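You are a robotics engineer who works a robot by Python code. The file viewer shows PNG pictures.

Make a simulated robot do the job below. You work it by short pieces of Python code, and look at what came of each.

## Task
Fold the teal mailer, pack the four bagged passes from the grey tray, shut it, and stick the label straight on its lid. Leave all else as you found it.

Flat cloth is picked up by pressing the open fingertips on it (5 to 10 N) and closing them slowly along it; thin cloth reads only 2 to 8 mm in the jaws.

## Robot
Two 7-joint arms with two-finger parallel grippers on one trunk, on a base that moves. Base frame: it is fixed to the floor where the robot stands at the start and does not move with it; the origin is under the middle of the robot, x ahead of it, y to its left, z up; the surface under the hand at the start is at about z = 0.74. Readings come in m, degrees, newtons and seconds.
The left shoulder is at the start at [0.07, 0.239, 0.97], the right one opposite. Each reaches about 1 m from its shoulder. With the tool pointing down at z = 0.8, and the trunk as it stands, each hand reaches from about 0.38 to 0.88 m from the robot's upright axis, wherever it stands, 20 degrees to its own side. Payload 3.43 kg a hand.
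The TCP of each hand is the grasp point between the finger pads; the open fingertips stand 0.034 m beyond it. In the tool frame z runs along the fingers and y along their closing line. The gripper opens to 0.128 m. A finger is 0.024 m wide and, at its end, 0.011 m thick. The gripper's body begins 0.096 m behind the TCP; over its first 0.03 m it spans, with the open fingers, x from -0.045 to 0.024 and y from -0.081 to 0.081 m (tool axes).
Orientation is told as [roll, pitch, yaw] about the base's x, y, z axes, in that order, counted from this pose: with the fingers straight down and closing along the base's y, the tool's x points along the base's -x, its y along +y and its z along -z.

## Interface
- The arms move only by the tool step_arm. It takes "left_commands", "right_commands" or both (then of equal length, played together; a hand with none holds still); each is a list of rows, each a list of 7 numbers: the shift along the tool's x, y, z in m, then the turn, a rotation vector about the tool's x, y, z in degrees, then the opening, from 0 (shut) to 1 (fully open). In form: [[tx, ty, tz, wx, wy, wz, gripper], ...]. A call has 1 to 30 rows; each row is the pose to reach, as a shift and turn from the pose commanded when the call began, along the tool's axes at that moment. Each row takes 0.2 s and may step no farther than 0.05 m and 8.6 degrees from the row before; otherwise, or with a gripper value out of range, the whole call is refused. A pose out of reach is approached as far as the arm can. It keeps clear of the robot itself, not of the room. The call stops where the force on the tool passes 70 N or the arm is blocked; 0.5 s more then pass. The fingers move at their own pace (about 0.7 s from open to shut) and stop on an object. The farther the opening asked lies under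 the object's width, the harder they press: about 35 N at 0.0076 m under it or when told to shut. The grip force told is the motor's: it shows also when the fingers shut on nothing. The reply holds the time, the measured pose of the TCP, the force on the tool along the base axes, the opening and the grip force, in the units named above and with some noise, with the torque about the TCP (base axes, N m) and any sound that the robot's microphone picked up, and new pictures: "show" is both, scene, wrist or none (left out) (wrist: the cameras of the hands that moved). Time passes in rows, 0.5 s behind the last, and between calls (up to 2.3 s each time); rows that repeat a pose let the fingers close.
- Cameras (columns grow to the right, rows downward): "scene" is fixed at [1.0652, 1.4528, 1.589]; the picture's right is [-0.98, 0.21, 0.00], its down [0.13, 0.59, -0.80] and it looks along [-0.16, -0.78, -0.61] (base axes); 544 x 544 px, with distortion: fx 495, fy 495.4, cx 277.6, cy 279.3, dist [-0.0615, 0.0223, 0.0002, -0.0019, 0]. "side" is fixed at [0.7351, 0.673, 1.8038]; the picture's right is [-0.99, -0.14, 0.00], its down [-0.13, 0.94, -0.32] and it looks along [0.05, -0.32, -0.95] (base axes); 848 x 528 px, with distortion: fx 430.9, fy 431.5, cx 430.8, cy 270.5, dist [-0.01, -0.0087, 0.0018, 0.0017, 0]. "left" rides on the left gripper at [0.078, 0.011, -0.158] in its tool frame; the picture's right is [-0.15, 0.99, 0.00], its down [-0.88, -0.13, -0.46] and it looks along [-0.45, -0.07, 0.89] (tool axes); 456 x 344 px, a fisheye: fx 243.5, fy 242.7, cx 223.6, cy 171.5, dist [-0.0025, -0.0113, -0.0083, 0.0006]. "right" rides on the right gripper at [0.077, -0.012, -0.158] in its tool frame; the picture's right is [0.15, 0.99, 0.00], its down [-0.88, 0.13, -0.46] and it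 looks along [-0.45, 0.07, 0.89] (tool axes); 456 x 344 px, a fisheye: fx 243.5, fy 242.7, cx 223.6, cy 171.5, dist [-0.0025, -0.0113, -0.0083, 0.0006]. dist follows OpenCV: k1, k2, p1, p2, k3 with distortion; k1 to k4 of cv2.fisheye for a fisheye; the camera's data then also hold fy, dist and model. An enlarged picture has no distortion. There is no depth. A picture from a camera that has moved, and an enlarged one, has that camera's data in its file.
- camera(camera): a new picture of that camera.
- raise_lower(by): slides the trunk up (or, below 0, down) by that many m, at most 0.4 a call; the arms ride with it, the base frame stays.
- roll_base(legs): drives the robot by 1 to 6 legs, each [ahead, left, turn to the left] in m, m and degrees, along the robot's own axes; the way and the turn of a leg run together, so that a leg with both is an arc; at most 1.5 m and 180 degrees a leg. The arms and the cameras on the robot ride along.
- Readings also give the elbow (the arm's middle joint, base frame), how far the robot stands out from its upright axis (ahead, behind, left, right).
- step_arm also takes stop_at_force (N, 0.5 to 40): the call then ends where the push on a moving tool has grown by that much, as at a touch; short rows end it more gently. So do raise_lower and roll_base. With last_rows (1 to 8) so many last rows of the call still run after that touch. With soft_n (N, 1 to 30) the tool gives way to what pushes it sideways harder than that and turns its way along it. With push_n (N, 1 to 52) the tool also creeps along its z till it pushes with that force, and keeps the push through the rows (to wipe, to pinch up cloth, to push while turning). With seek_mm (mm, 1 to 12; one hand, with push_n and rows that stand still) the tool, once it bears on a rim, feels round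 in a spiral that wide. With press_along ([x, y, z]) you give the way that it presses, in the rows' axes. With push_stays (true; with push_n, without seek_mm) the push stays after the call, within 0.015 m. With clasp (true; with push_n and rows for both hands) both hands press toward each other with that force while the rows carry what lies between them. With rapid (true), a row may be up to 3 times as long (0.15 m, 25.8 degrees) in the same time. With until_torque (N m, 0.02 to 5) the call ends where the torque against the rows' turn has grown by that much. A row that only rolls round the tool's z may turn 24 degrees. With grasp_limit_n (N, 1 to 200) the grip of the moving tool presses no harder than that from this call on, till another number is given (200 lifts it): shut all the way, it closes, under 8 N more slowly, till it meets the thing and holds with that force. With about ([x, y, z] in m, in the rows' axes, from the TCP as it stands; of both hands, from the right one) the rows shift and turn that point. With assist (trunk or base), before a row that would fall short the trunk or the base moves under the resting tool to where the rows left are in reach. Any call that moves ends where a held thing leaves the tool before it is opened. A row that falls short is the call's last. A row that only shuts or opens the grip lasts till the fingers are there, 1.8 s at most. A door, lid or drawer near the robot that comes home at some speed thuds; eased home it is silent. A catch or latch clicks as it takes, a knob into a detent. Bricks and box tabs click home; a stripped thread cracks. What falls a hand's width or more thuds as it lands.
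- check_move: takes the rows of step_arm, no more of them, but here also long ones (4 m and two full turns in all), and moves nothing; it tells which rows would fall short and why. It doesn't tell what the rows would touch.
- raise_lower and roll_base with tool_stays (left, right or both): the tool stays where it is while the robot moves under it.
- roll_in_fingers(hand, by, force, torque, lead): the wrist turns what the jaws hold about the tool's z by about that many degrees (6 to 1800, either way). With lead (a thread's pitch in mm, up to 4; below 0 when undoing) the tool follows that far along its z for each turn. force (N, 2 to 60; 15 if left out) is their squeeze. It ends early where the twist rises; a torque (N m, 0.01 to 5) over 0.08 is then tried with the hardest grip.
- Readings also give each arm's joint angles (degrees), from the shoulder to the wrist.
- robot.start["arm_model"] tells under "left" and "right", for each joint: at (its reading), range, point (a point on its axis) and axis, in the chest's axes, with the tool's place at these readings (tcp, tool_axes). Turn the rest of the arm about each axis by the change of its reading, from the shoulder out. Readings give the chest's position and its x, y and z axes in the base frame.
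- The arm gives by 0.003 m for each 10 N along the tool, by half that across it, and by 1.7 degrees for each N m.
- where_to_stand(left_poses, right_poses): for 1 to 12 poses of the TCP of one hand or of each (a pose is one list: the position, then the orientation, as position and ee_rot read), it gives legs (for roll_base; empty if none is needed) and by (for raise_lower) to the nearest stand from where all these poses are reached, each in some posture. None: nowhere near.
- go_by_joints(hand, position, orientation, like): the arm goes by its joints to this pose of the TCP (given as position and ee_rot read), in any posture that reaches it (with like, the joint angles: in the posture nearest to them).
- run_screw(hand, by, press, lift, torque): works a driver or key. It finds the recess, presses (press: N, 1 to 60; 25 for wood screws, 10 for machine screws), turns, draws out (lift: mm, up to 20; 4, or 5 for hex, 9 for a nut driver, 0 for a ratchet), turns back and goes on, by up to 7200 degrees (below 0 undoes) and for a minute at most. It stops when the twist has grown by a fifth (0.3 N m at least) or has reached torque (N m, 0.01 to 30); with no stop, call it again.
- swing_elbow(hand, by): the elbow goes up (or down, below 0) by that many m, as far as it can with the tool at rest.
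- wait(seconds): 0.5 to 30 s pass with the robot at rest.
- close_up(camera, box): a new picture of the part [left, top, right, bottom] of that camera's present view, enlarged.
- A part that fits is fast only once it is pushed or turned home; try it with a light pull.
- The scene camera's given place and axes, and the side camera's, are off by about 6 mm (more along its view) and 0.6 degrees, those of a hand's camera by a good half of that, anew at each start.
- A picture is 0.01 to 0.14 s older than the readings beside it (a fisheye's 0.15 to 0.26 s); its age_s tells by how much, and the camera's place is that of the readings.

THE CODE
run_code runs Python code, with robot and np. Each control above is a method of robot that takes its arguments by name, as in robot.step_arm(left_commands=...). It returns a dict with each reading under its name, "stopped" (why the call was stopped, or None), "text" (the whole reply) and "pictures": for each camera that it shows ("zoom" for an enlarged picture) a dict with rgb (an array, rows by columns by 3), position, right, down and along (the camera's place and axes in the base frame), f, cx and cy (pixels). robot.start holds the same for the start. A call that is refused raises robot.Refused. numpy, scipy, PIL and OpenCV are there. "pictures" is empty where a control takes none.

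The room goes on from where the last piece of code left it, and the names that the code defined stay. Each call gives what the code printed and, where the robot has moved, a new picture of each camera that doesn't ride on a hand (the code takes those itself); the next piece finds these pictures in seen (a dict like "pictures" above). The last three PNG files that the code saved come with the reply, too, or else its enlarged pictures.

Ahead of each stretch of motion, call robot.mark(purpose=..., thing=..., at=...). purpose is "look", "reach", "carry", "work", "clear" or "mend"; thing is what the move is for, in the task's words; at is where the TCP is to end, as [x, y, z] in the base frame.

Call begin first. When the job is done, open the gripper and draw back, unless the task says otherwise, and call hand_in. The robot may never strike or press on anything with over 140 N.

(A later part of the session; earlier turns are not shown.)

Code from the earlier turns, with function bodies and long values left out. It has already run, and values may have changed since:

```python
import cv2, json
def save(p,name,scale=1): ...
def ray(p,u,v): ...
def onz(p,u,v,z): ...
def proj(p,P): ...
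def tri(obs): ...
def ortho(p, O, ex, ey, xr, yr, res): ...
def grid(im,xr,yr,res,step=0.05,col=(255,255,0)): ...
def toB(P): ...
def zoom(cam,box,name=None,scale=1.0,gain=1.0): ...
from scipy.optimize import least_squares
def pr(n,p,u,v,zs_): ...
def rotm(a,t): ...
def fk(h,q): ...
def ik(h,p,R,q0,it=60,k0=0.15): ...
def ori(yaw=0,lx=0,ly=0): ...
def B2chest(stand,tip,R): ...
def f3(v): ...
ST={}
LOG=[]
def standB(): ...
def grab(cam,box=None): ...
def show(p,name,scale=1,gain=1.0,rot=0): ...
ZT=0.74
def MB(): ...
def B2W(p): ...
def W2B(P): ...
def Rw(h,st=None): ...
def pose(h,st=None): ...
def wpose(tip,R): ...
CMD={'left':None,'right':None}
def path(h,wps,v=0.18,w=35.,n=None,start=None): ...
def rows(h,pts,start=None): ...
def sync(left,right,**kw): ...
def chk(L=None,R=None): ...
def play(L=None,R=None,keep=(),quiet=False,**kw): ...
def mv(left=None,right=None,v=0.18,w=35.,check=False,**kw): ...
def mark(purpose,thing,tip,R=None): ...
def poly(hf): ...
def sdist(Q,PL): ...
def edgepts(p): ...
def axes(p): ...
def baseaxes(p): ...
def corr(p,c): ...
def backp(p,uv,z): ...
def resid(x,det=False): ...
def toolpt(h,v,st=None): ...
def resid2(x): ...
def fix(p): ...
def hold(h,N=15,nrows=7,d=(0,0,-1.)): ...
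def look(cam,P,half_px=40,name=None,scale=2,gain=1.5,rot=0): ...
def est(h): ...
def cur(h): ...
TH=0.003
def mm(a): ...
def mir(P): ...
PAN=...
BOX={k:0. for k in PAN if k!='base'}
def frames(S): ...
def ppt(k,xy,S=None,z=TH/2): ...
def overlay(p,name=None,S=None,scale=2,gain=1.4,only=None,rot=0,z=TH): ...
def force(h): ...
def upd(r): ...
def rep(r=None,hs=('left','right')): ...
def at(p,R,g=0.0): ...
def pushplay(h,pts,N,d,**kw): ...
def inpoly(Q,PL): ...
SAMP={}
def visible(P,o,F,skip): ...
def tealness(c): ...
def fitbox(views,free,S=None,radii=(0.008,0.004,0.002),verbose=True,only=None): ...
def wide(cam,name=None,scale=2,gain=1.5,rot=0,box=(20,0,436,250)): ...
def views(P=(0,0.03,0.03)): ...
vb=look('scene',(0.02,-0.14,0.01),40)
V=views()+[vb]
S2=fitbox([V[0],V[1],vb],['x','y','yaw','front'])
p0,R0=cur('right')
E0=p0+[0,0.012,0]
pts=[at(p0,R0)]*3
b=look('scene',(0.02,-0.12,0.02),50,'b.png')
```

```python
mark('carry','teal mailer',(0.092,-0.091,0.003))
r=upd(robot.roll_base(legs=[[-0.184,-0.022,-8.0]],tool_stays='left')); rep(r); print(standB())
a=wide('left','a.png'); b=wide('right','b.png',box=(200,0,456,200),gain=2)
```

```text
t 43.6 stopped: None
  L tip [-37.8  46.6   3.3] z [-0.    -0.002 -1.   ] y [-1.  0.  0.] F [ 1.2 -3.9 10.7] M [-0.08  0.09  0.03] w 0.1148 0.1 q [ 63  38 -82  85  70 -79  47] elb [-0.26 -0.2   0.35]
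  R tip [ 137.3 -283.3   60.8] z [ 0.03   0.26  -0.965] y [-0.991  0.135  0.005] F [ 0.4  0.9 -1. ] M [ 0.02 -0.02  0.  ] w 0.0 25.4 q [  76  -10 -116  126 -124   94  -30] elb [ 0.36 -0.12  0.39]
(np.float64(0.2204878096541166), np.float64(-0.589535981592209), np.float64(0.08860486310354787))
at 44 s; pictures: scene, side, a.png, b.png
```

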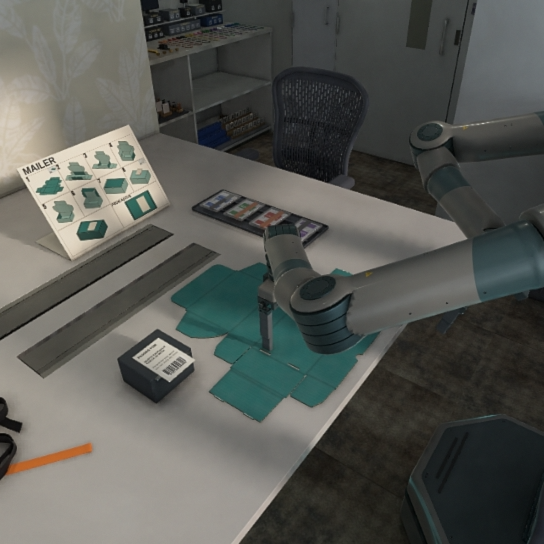

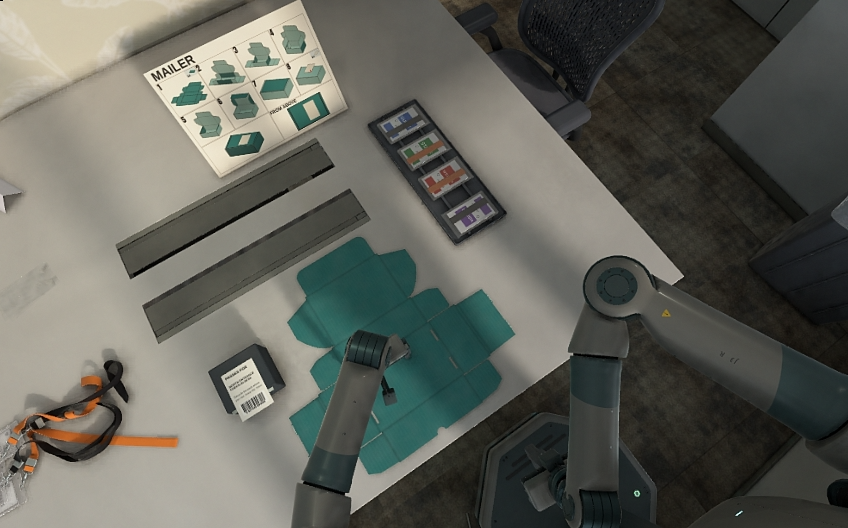

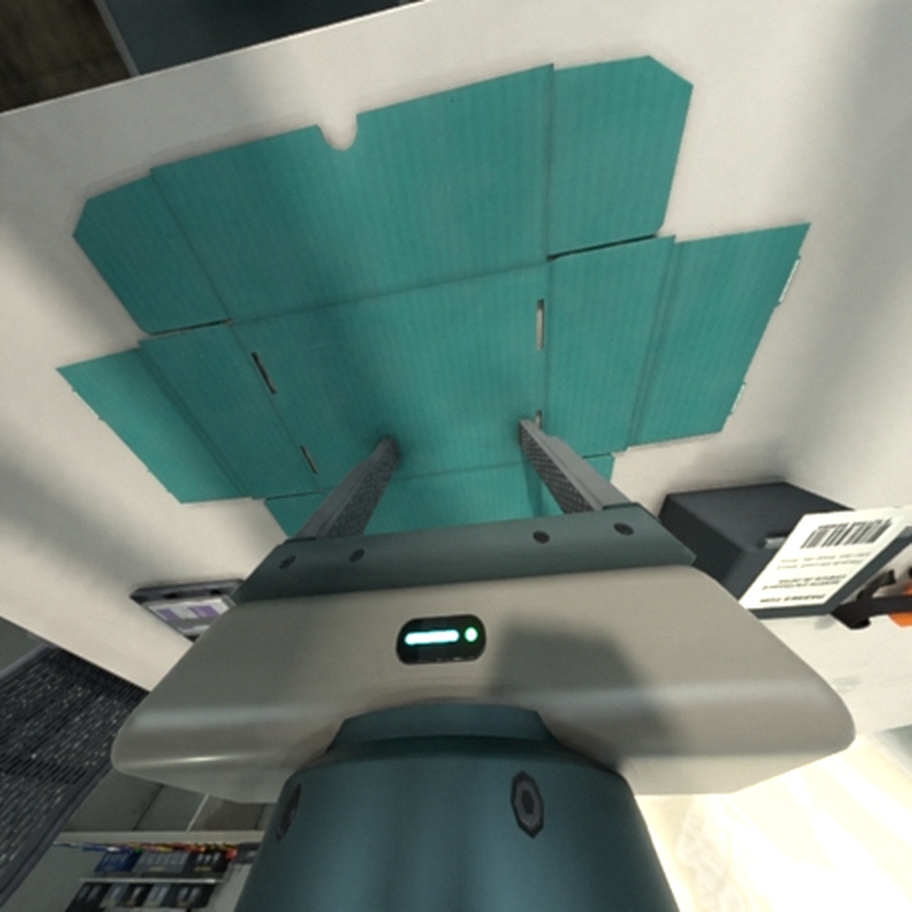

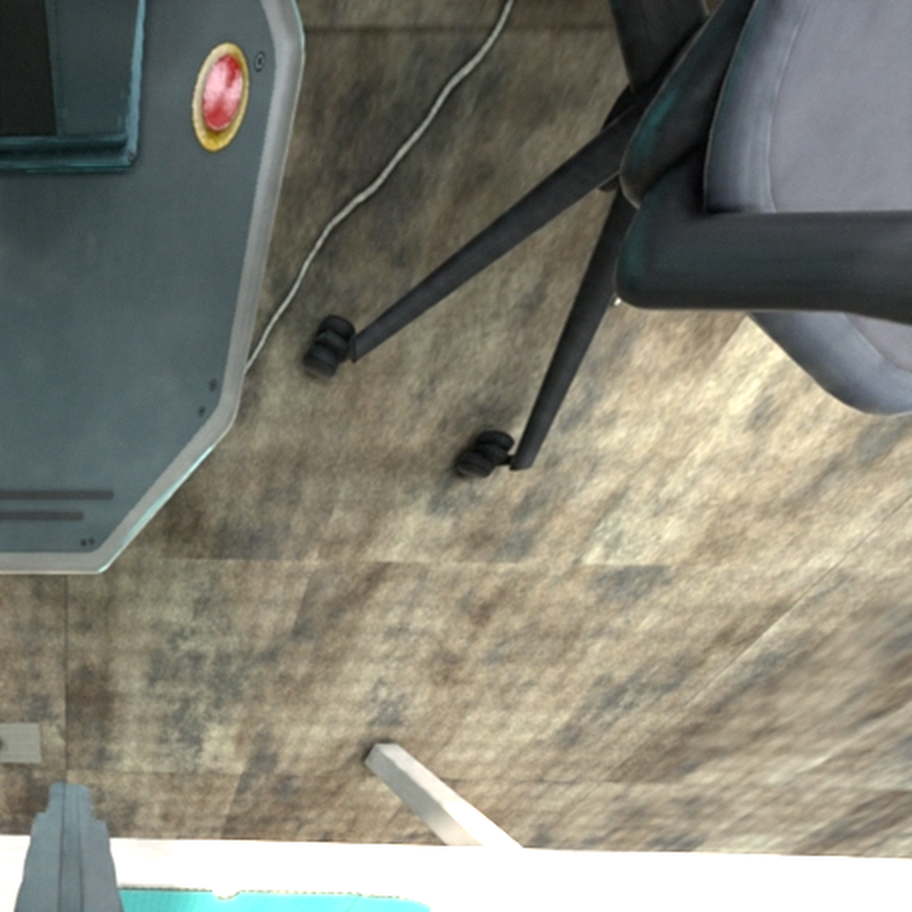

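```python
pl,Rl=cur('left'); print(pl)
RA=ori(0,18,-30)
lw=[(pl+[0,0,0.0008],Rl,0.9,0.02),(pl+[0.03,-0.06,0.0008],Rl,0.9),(pl+[0.13,-0.139,0.0008],ori(-0.4),0.9)]
rw=[((0.17,-0.315,0.03),ori(0,8,-22),0.0),((0.18,-0.315,-0.03),RA,0.0)]
a,b=sync(lw,rw,v=0.10)
tail=path('right',[((0.18,-0.285,-0.035),RA,0.0),((0.18,-0.27,0.02),RA,0.0),((0.18,-0.19,0.055),RA,0.0)],start=b[-1][:2])
chk(a+[a[-1]]*len(tail),b+tail)
mark('carry','teal mailer',(0.092,-0.092,0.003))
r=play(a,b,keep=['left'])
BOX.update(x=0.129,y=-0.1355,yaw=0.1,front=0)
V=views((0.13,-0.1,0.02)); S=fitbox(V,['x','y','yaw','front'],radii=(0.015,0.008,0.004,0.002))
overlay(V[2],'a.png',S); overlay(V[1],'b.png',S)
```

```text
[-0.038   0.0472  0.0001]
check: right hand would fall short: row 10, 11, 12 (row 10: joint 3, 5 at its end (1 is at the shoulder); short by 0.014 m and 3.0 degrees; another posture of the arm reaches the last pose; with assist the robot looks for a place from which the rows are in reach)
t 46.2 stopped: None
  > right hand out of reach, approached as far as the arm can: row 10 (row 10: joint 3, 5 at its end (1 is at the shoulder); short by 0.014 m and 3.0 degrees)
  L tip [ 92.1 -90.8   4.2] z [ 0.     0.002 -1.   ] y [-1.     0.009 -0.   ] F [-2.5  3.3 13. ] M [-0.05  0.18 -0.04] w 0.1145 0.0 q [ 58  33 -86 110  60 -87  76] elb [-0.23 -0.2   0.31]
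  R tip [ 178.1 -314.9  -18.5] z [-0.254  0.47  -0.845] y [-0.965 -0.063  0.255] F [ 0.2 -0.1 -0.2] M [ 0.02 -0.02  0.  ] w 0.0 25.4 q [  69  -14 -146  133 -164   98  -12] elb [ 0.34 -0.14  0.33]
fit {'x': '125.5(0.3)', 'y': '-139.5(0.2)', 'yaw': '0.1(0.2)', 'front': '43.2(1.1)'} n 401 med 1.77
at 46 s; pictures: scene, side, a.png, b.png
```

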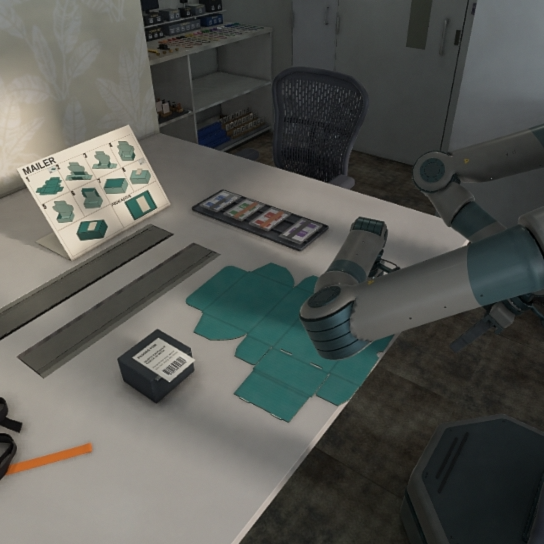

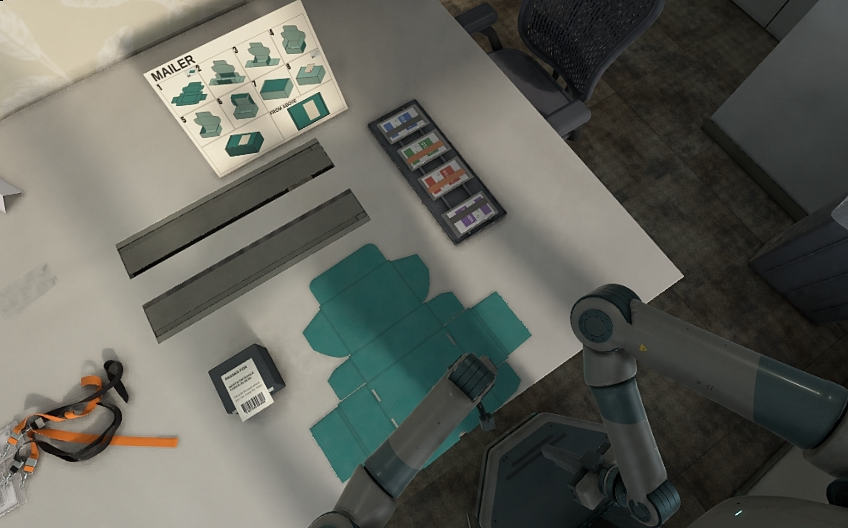

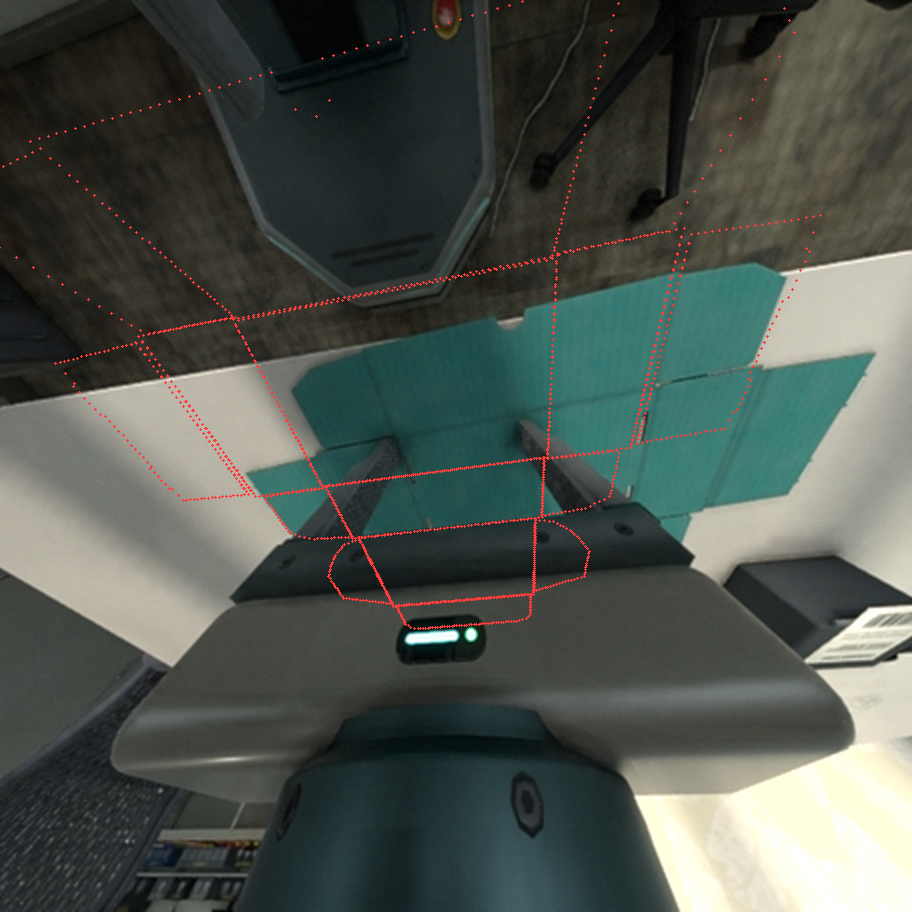

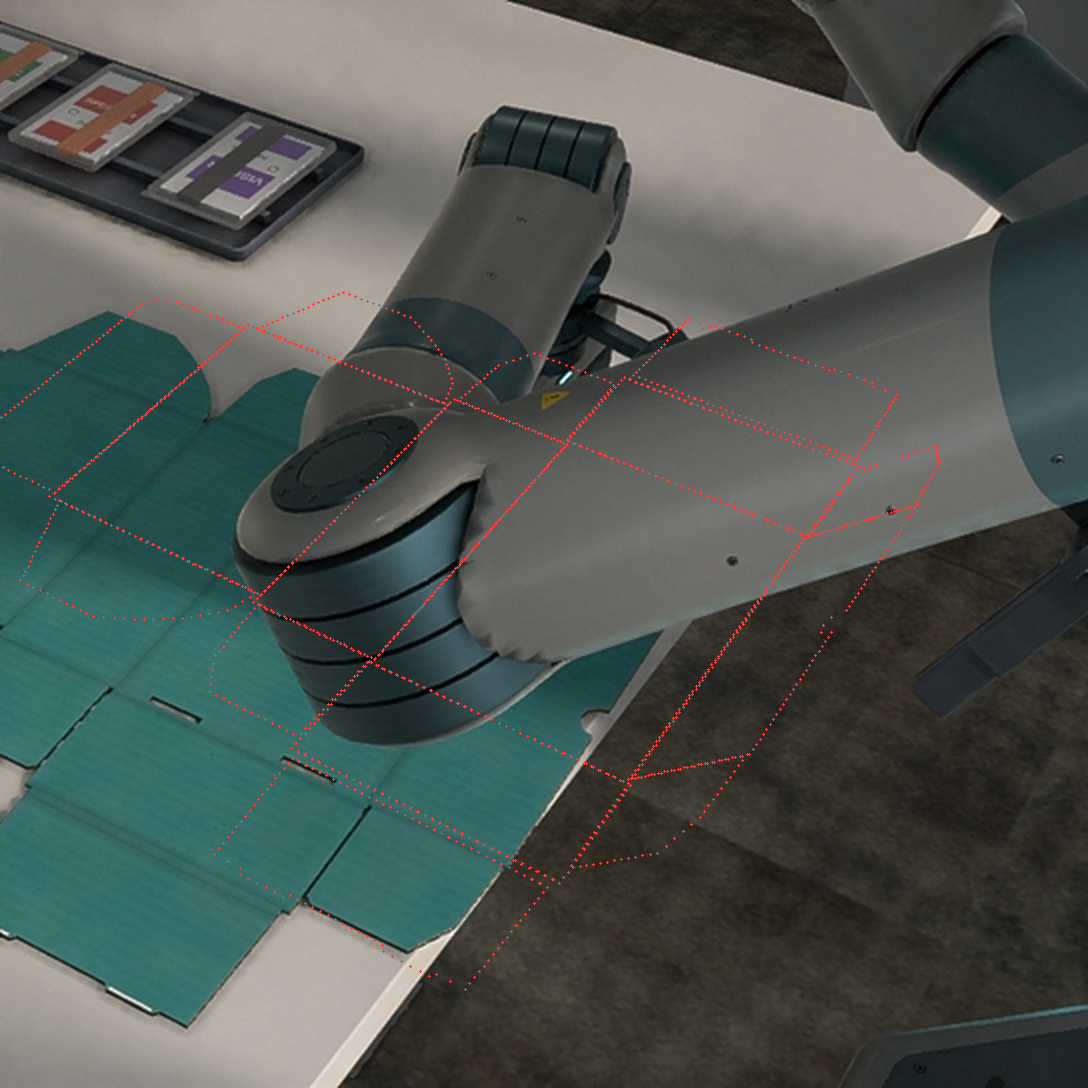

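```python
BOX.update(x=0.03,y=-0.024,yaw=2.0,front=0)
S=fitbox(V,['x','y','yaw'],radii=(0.02,0.01,0.005,0.002)); BOX.update(S)
overlay(V[0],'a.png',S,scale=1.4)
def bp(p,S=None):
    "box axes -> B"
    R,t=frames(S or BOX)['base']; return R@np.array(p,float)+t
def bo(R,S=None): return frames(S or BOX)['base'][0]@R
for xx in(-0.114,0,0.114): print(bp((xx,-0.1536,0)))
def standIK(h,tip,R,q0=None,it=80):
    sx,sy,hd=standB(); p,Rr,Rc=B2chest((sx,sy,hd,ST['chest position'][2]),tip,R)
    q,e,er,P=ik(h,p,Rr,q0 if q0 is not None else ST[h+'_joint angles'],it,0.05)
    return q.round(0),round(e,3),round(er,1),(Rc@P[3]+[sx,sy,ST['chest position'][2]-ZT]).round(2)
RP=bo(ori(0,0,-22))
print(standIK('left',bp((-0.117,0.318,0.005)),RP))
print(standIK('left',bp((-0.162,0.165,0.001)),bo(ori(0))))
for tip,R in [((0.1,-0.215,-0.02),ori(0,0,-20)),((0.1,-0.215,-0.02),ori(0,15,-20)),((0.1,-0.1,0.055),ori(0,15,-10))]: print(standIK('right',tip,R))
```

```text
fit {'x': '29.9(0.2)', 'y': '-32.2(0.1)', 'yaw': '3.0(0.0)'} n 1042 med 1.34
[-0.0758 -0.1916  0.    ]
[ 0.0381 -0.1855  0.    ]
[ 0.1519 -0.1795  0.    ]
(array([ 66.,  21., -74.,  35.,  64., -55.,  19.]), np.float64(0.0), np.float64(0.0), array([-0.14, -0.14,  0.35]))
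(array([ 65.,  35., -80.,  59.,  75., -76.,  26.]), np.float64(0.0), np.float64(0.0), array([-0.24, -0.19,  0.36]))
(array([  69.,   -8., -120.,  109., -135.,   86.,  -50.]), np.float64(0.0), np.float64(0.0), array([ 0.37, -0.14,  0.34]))
(array([  65.,    2., -119.,  117., -152.,   78.,  -49.]), np.float64(0.0), np.float64(0.0), array([ 0.45, -0.14,  0.31]))
(array([  82.,    7., -113.,  107., -121.,   59.,  -69.]), np.float64(0.0), np.float64(0.0), array([ 0.48, -0.1 ,  0.44]))
at 46 s; pictures: a.png
```

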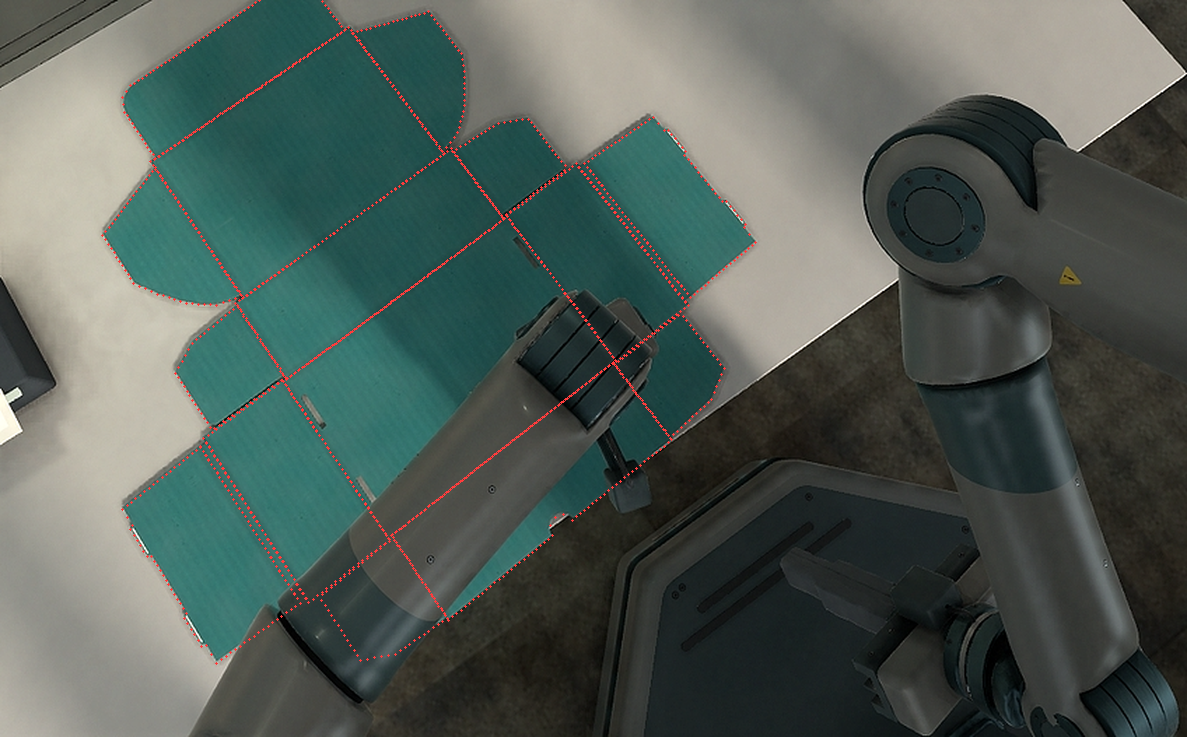

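```python
def tipE(E,R,sx=-1,sy=0):
    "fingertip middle from the edge point at tool (sx*12, sy*11) mm"
    return np.array(E,float)-R[:,0]*0.012*sx-R[:,1]*0.011*sy
RL=bo(ori(0,0,-22))
Epath=[(-150.3,-12),(-149.7,-3),(-146,12),(-138,26),(-124,40),(-105,51),(-80,57),(-52,56)]
Ew=[tipE(bp((-0.085,y/1000,z/1000)),RL) for y,z in Epath]
pl,Rl=pose('left'); CMD['left']=None
lw=[(pl+[0,0,0.025],None,0.9),(bp((-0.06,-0.15,0.04)),bo(ori(0,0,-14)),0.2),(tipE(bp((-0.085,-0.166,0.015)),RL),RL,0.0),(tipE(bp((-0.085,-0.160,-0.012)),RL),RL,0.0,0.08),(Ew[0],RL,0.0,0.04)]
rw=[((0.19,-0.29,0.04),ori(0,10,-20),0.0),((0.2,-0.16,0.08),ori(0,4,-8),0.4),(bp((0.06,0.035,0.04)),bo(ori(0)),0.8),(bp((0.04,0.04,0.006)),bo(ori(0)),0.8,0.08)]
a,b=sync(lw,rw,v=0.16)
tail=path('left',[(e,RL,0.0) for e in Ew[1:]],start=a[-1][:2],v=0.1)
r=chk(a+tail,b+[b[-1]]*len(tail))
```

```text
check: every row is in reach
at 46 s; pictures: scene, side
```

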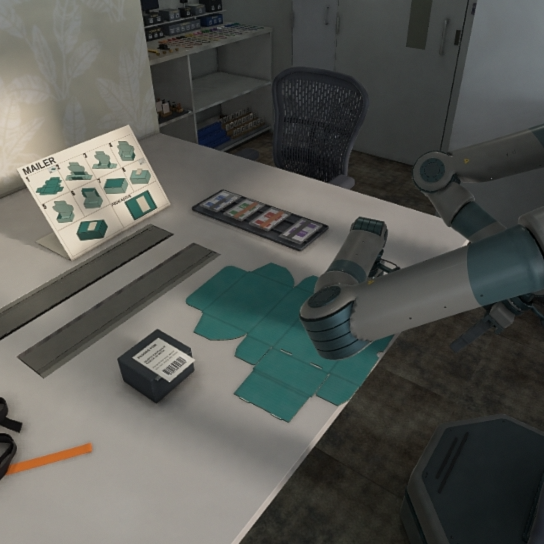

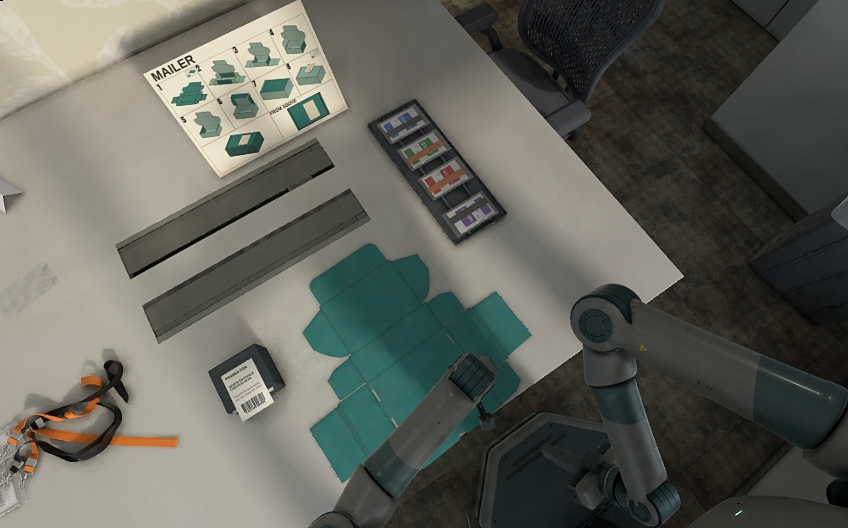

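```python
mark('reach','teal mailer',Ew[0],RL)
r=play(a,b)
r=hold('right',16,5)
va=look('left',bp((-0.085,-0.15,0)),60); overlay(va,'a.png'); vb=look('scene',bp((-0.085,-0.15,0)),35); overlay(vb,'b.png',scale=1.7)
```

```text
t 50.0 stopped: None
  L tip [ -48.9 -199.3  -18.8] z [-0.024  0.369 -0.929] y [-0.998 -0.057  0.003] F [ 0.1 -0.2 -0.2] M [ 0.04 -0.03 -0.01] w 0.0001 27.4 q [ 42  58 -94 138  17 -81  92] elb [-0.36 -0.35  0.31]
  R tip [66.7  8.2  8.7] z [-0.003 -0.007 -1.   ] y [-0.999 -0.054  0.003] F [0.4 0.7 0.4] M [ 0.02  0.04 -0.02] w 0.1028 0.0 q [  83  -12 -121   62  -81   60 -110] elb [ 0.34 -0.11  0.44]
t 51.2 stopped: None
  L tip [ -48.8 -198.8  -18.2] z [-0.023  0.371 -0.928] y [-0.998 -0.055  0.003] F [-0.2 -0.  -0. ] M [ 0.03 -0.01  0.02] w 0.0001 27.2 q [ 42  58 -94 137  17 -80  92] elb [-0.36 -0.35  0.32]
  R tip [67.9  8.9  2.3] z [ 0.    -0.003 -1.   ] y [-0.999 -0.052  0.   ] F [ 1.3 -1.5 12. ] M [-0.05 -0.14  0.01] w 0.1028 0.0 q [  82  -12 -121   60  -81   61 -111] elb [ 0.34 -0.11  0.43]
at 51 s; pictures: scene, side, a.png, b.png
```

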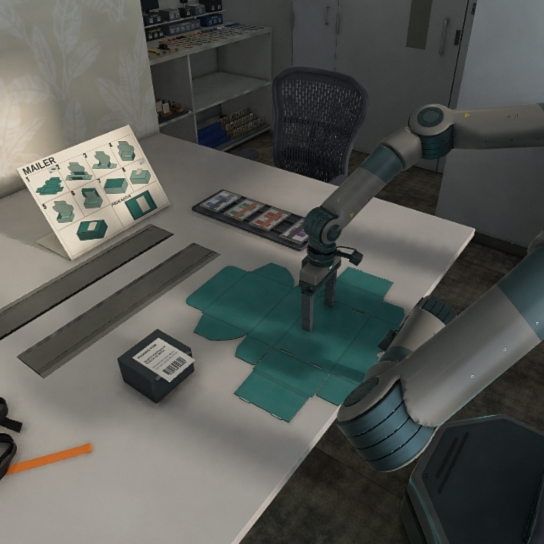

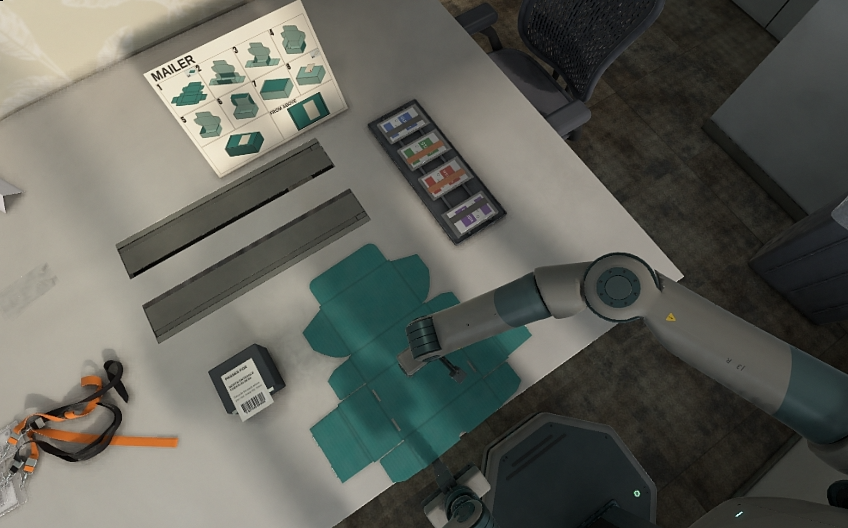

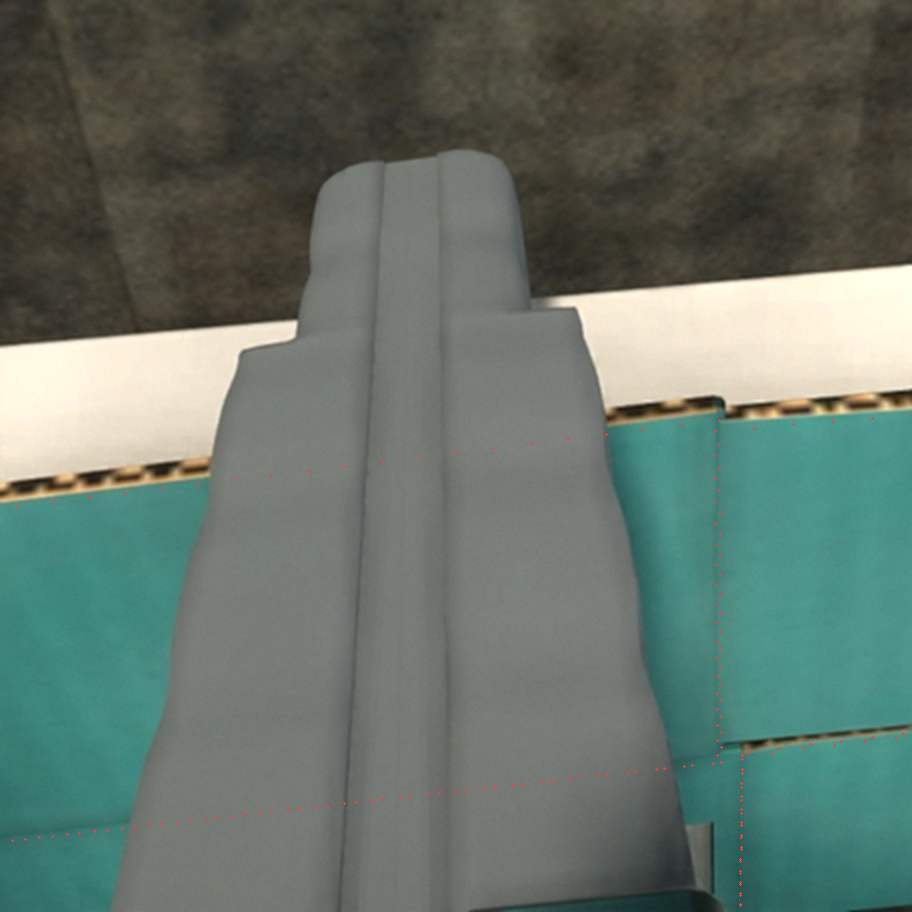

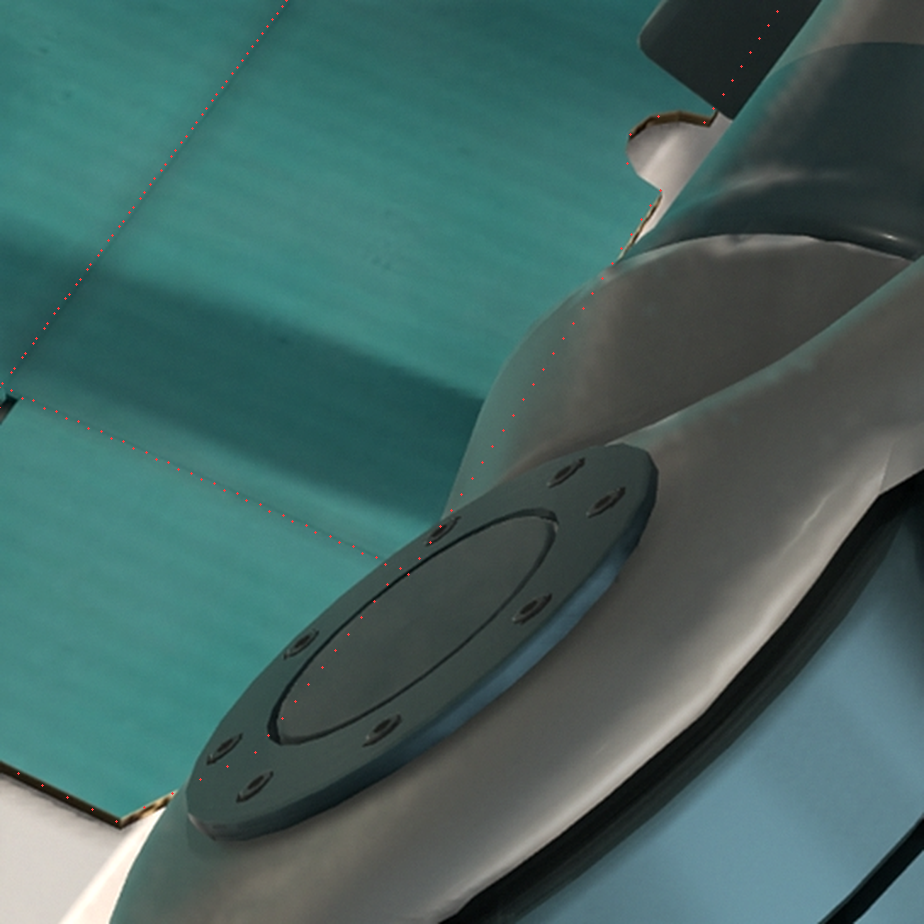

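```python
mark('work','teal mailer',Ew[-1],RL)
pts=path('left',[(Ew[1],RL,0.0,0.03),(Ew[2],RL,0.0,0.05)]+[(e,RL,0.0) for e in Ew[3:]],v=0.08)
r=play(L=pts+[pts[-1]]*3); rep(hs=['right'])
BOX['front']=115
V=views(bp((0,0,0.02))); S=fitbox(V,['x','y','yaw','front','efL','efR'])
overlay(V[3],'a.png',S); overlay(V[1],'b.png',S)
```

```text
t 54.2 stopped: None
  L tip [ -50.7 -100.1   52.3] z [-0.022  0.376 -0.927] y [-0.998 -0.057  0.   ] F [-0.2  0.2  0.2] M [0.01 0.01 0.  ] w 0.0001 27.4 q [ 55  57 -87 133  36 -80  83] elb [-0.36 -0.31  0.36]
  R tip [66.7  9.6  2.2] z [-0.002 -0.004 -1.   ] y [-0.999 -0.05   0.002] F [ 0.6 -0.5 17. ] M [ 0.02 -0.15 -0.06] w 0.1024 0.0 q [  82  -12 -121   60  -82   60 -110] elb [ 0.34 -0.11  0.44]
fit {'x': '29.3(0.2)', 'y': '-26.8(0.1)', 'yaw': '0.9(0.0)', 'front': '104.9(0.4)', 'efL': '-4.2(0.7)', 'efR': '-1.4(0.5)'} n 1103 med 1.33
at 54 s; pictures: scene, side, a.png, b.png
```

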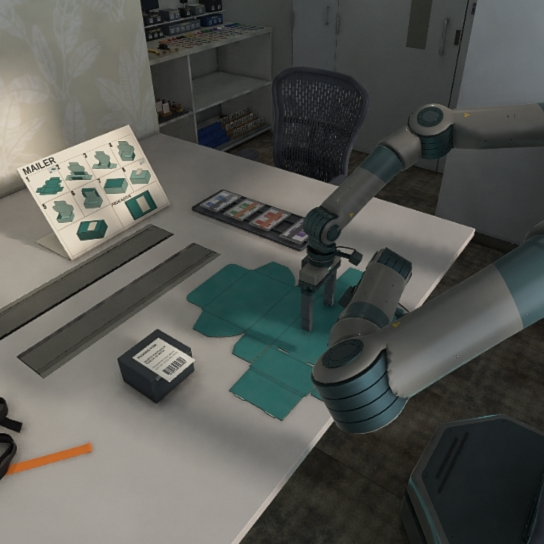

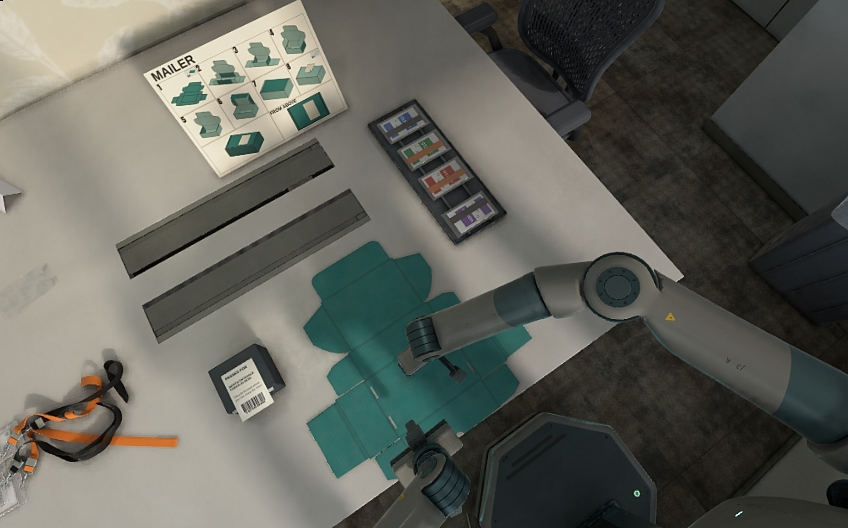

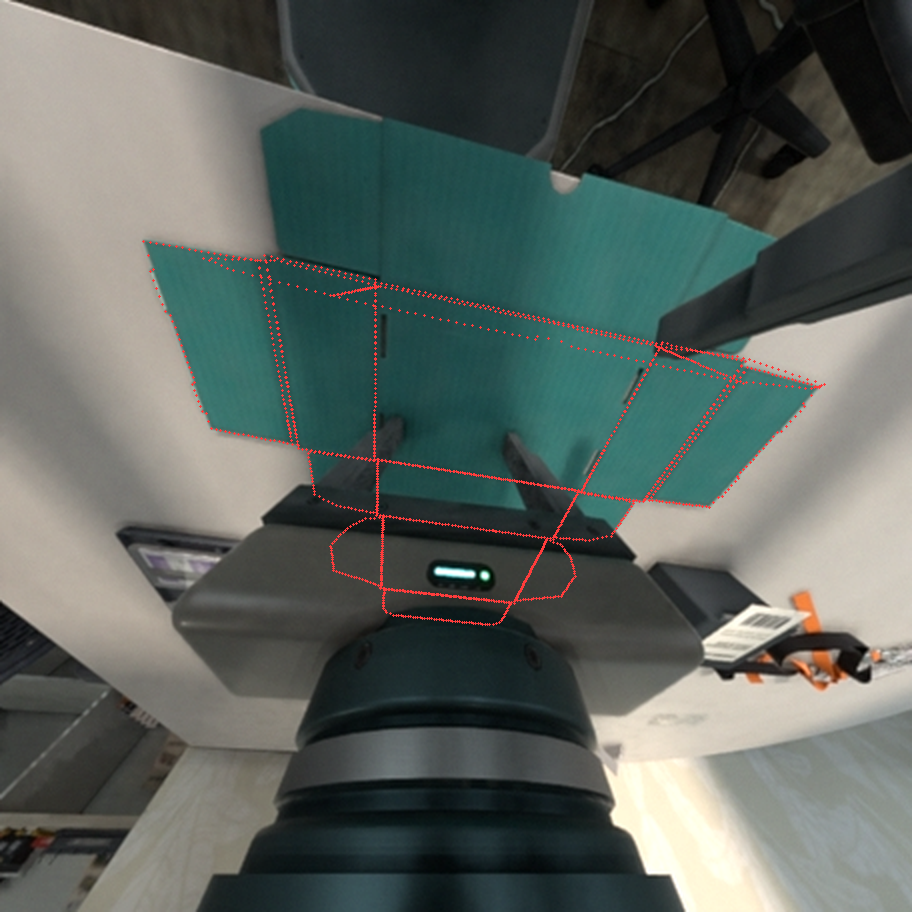

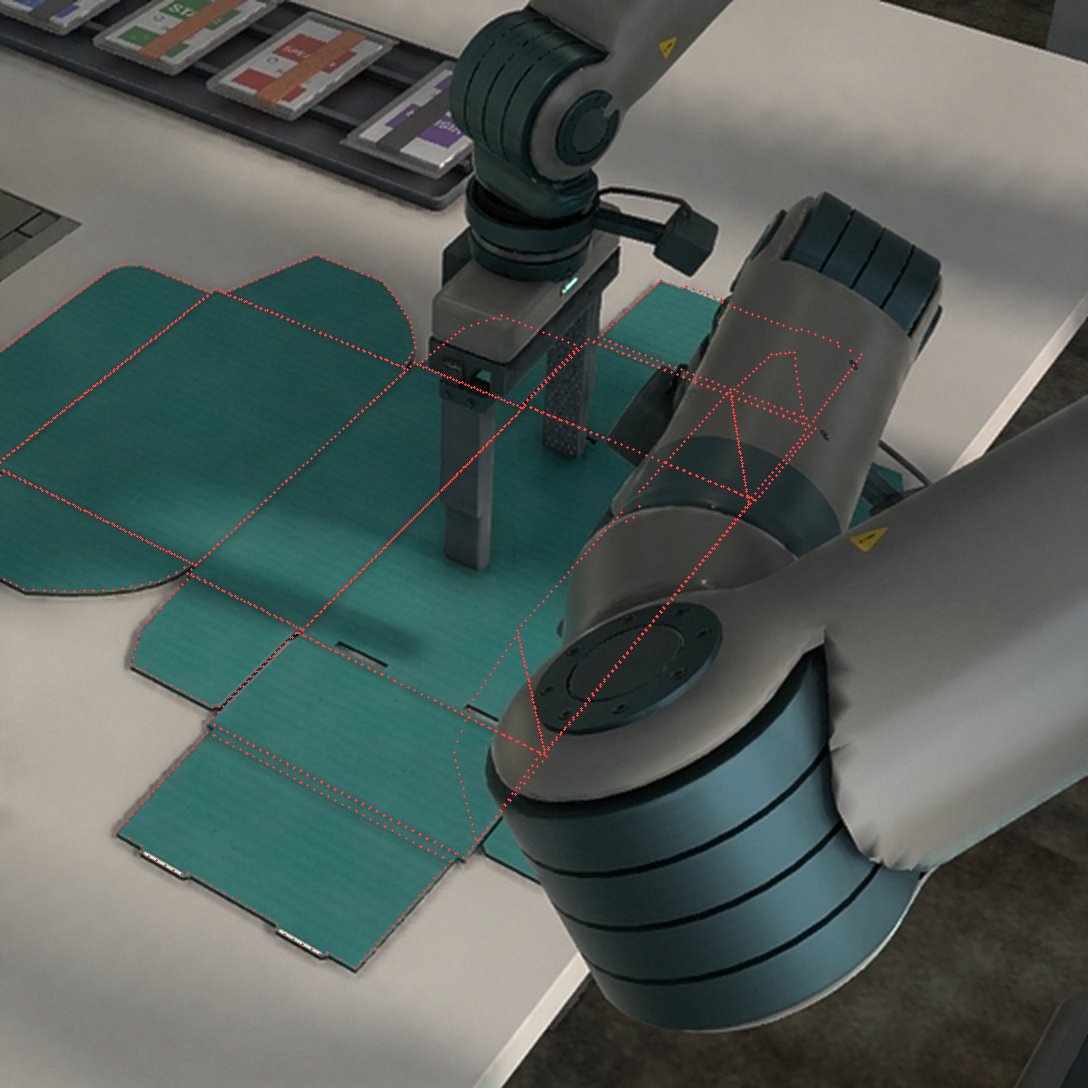

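```python
BOX.update(S); BOX.update(front=3,efL=0,efR=0)
V=V+[look('right',bp((0,-0.13,0)),110),look('left',bp((-0.06,-0.13,0)),100)]
S=fitbox(V,['x','y','yaw','front'],radii=(0.012,0.006,0.003,0.002))
overlay(V[3],'a.png',S); overlay(V[2],'b.png',S); overlay(V[0],'c.png',S,scale=1.4)
print(LOG[-1])
```

```text
fit {'x': '28.4(0.2)', 'y': '-28.7(0.1)', 'yaw': '0.9(0.0)', 'front': '-1.2(0.1)'} n 1519 med 1.31
clock: 54.2
left_position: [0.7661, 0.7074, 0.8238]
left_ee_rot: [0.0, -22.1, -45.1]
left_wrist_force: [-0.8, -0.1, -0.4]
left_mean force: [0.25, 0.0, 0.15]
left_moment: [0.0, -0.01, 0.0]
left_grip_width: 0.0001
left_gripper_force: 27.4
left_joint angles: [54.6, 57.1, -86.7, 132.8, 35.6, -80.5, 83.1]
left_elbow: [0.87, 1.0579, 1.1007]
right_position: [0.7602, 0.5383, 0.7762]
right_ee_rot: [0.1, 0.2, -45.5]
right_wrist_force: [-1.0, 0.4, 16.9]
right_mean force: [-0.8, -0.04, 17.0]
right_still pressing with: 16
right_moment: [-0.12, 0.1, -0.06]
right_grip_width: 0.1024
right_gripper_force: 0.0
right_joint angles: [82.2, -12.4, -121.3, 60.1, -81.5, 60.5, -110.3]
right_elbow: [0.4729, 0.4459, 1.1771]
left joints allow a turn about the tool's z of: [290.0, -180.0]
trunk travel left (down, up): [-0.729, 0.211]
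robot x, y, heading: [0.2473, 0.8841, -48.3]
stands out: [0.649, 0.299, 0.654, 0.309]
chest position: [0.2514, 0.8817, 1.2481]
chest axes: [[0.6656, -0.7463, -0.0023], [0.7463, 0.6656, -0.0016], [0.0028, -0.0006, 1.0]]
at 54 s; pictures: a.png, b.png, c.png
```

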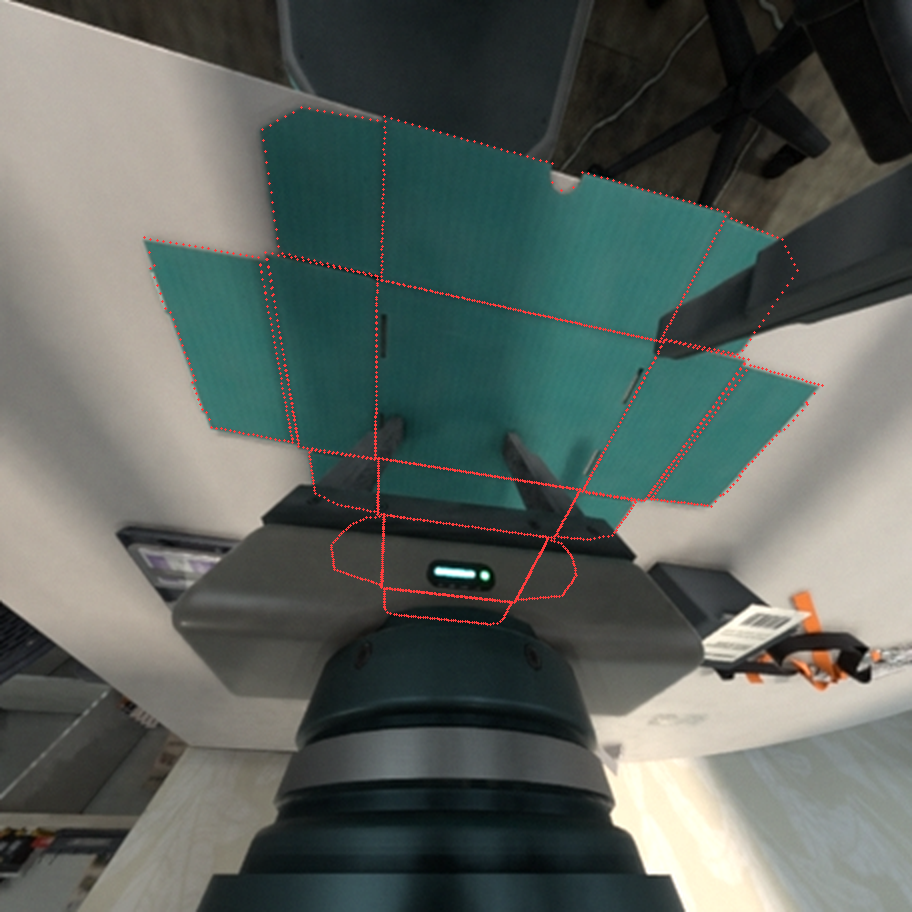

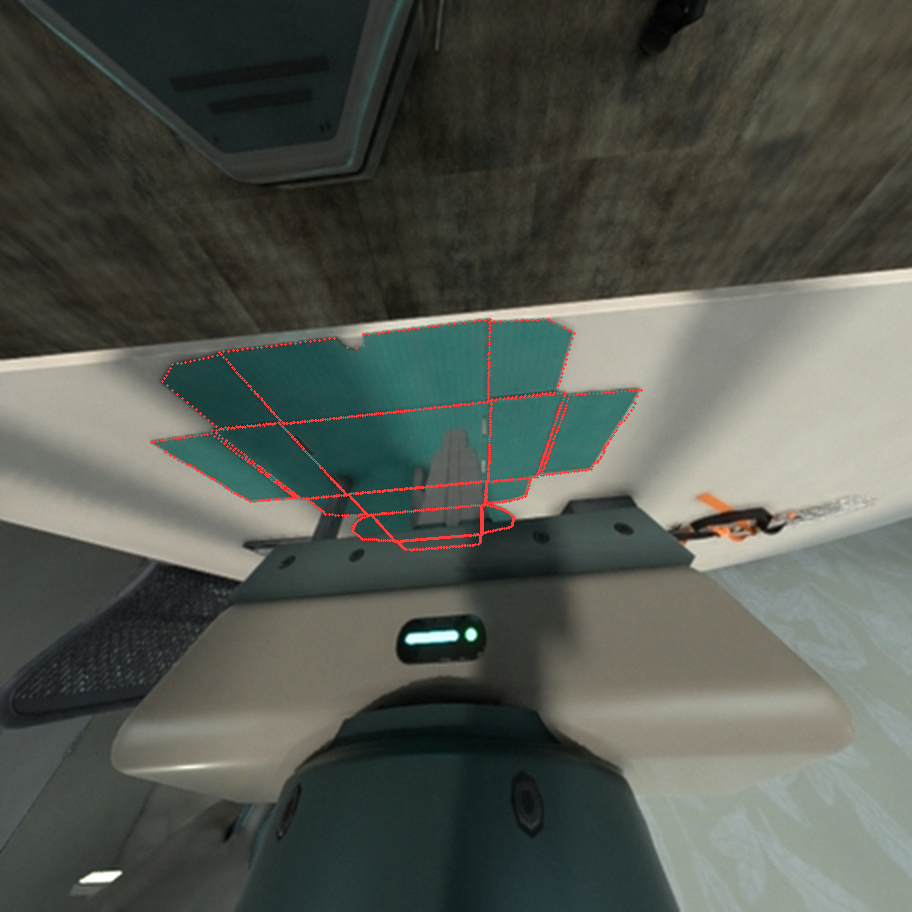

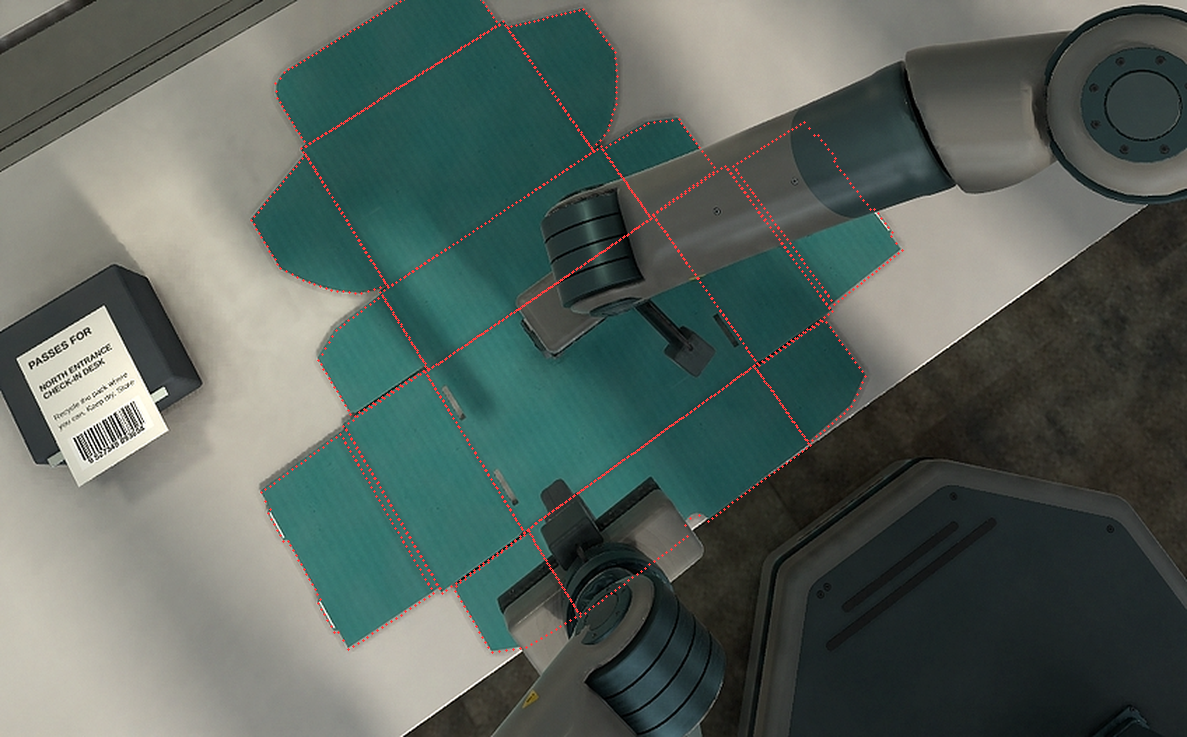

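```python
BOX.update(x=0.0284,y=-0.0287,yaw=0.9,front=0,efL=0,efR=0)
for h,x_ in(('left',-0.04),('left',0.08),('right',0.08)):
    for ly,tip in((-90,(x_,-0.19,0.0)),(-45,(x_,-0.17,0.035)),(0,(x_,-0.135,0.05)),(25,(x_,-0.115,0.045))):
        print(h,x_,ly,standIK(h,tip,ori(-90,0,ly),[20,50,-90,120,0,-70,20] if h=='left' else [30,30,-90,120,-120,70,20]))
RV=ori(0)
p1=bp((-0.215,0.092,0.0003))
lw=[(bp((-0.16,0.04,0.045)),ori(0,0,-6),0.0),(p1+[0,0.002,0.02],RV,0.0),(p1,RV,0.0,0.06)]
rw=[(bp((0.042,0.04,0.03)),None,0.8,0.1),((0.24,0.0,0.10),ori(0,15,0),0.0)]
a,b=sync(lw,rw,v=0.16)
pull=path('left',[(p1+[0,-0.066,0],RV,0.0)],v=0.07,start=a[-1][:2])
r=chk(a+pull,b+[b[-1]]*len(pull))
```

```text
left -0.04 -90 (array([ -2.,  47., -78., 107., -88., -79.,  30.]), np.float64(0.0), np.float64(0.0), array([-0.31, -0.52,  0.19]))
left -0.04 -45 (array([ 23.,  59., -82., 141., -15., -81.,  -2.]), np.float64(0.0), np.float64(0.0), array([-0.37, -0.42,  0.28]))
left -0.04 0 (array([ 61.,  53., -87., 123.,  65., -83., -20.]), np.float64(0.0), np.float64(0.0), array([-0.34, -0.28,  0.38]))
left -0.04 25 (array([ 69.,  43., -93.,  96.,  93., -89., -38.]), np.float64(0.0), np.float64(0.0), array([-0.29, -0.21,  0.39]))
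left 0.08 -90 (array([ -1.,  33., -79., 105., -88., -80.,  18.]), np.float64(0.0), np.float64(0.0), array([-0.22, -0.52,  0.13]))
left 0.08 -45 (array([ 20.,  37., -78., 139., -18., -98., -12.]), np.float64(0.0), np.float64(0.0), array([-0.25, -0.39,  0.17]))
left 0.08 0 (array([ 65.,  37., -91., 121.,  64., -86.,  -6.]), np.float64(0.0), np.float64(0.0), array([-0.25, -0.2 ,  0.36]))
left 0.08 25 (array([ 69.,  30., -93.,  94.,  94., -89., -27.]), np.float64(0.0), np.float64(0.0), array([-0.21, -0.16,  0.37]))
right 0.08 -90 (array([  47.,  -23., -147.,   79., -164.,  115.,   61.]), np.float64(0.086), np.float64(24.7), array([ 0.28, -0.26,  0.22]))
right 0.08 -45 (array([  72.,  -18., -128.,  109., -147.,  103.,   52.]), np.float64(0.0), np.float64(0.0), array([ 0.3 , -0.15,  0.37]))
right 0.08 0 (array([  73.,   -2., -101.,   94., -108.,   82.,    9.]), np.float64(0.0), np.float64(0.0), array([ 0.41, -0.12,  0.38]))
right 0.08 25 (array([ 70.,  -6., -96.,  65., -83.,  87., -20.]), np.float64(0.0), np.float64(0.0), array([ 0.39, -0.12,  0.36]))
check: every row is in reach
at 54 s; pictures: scene, side
```

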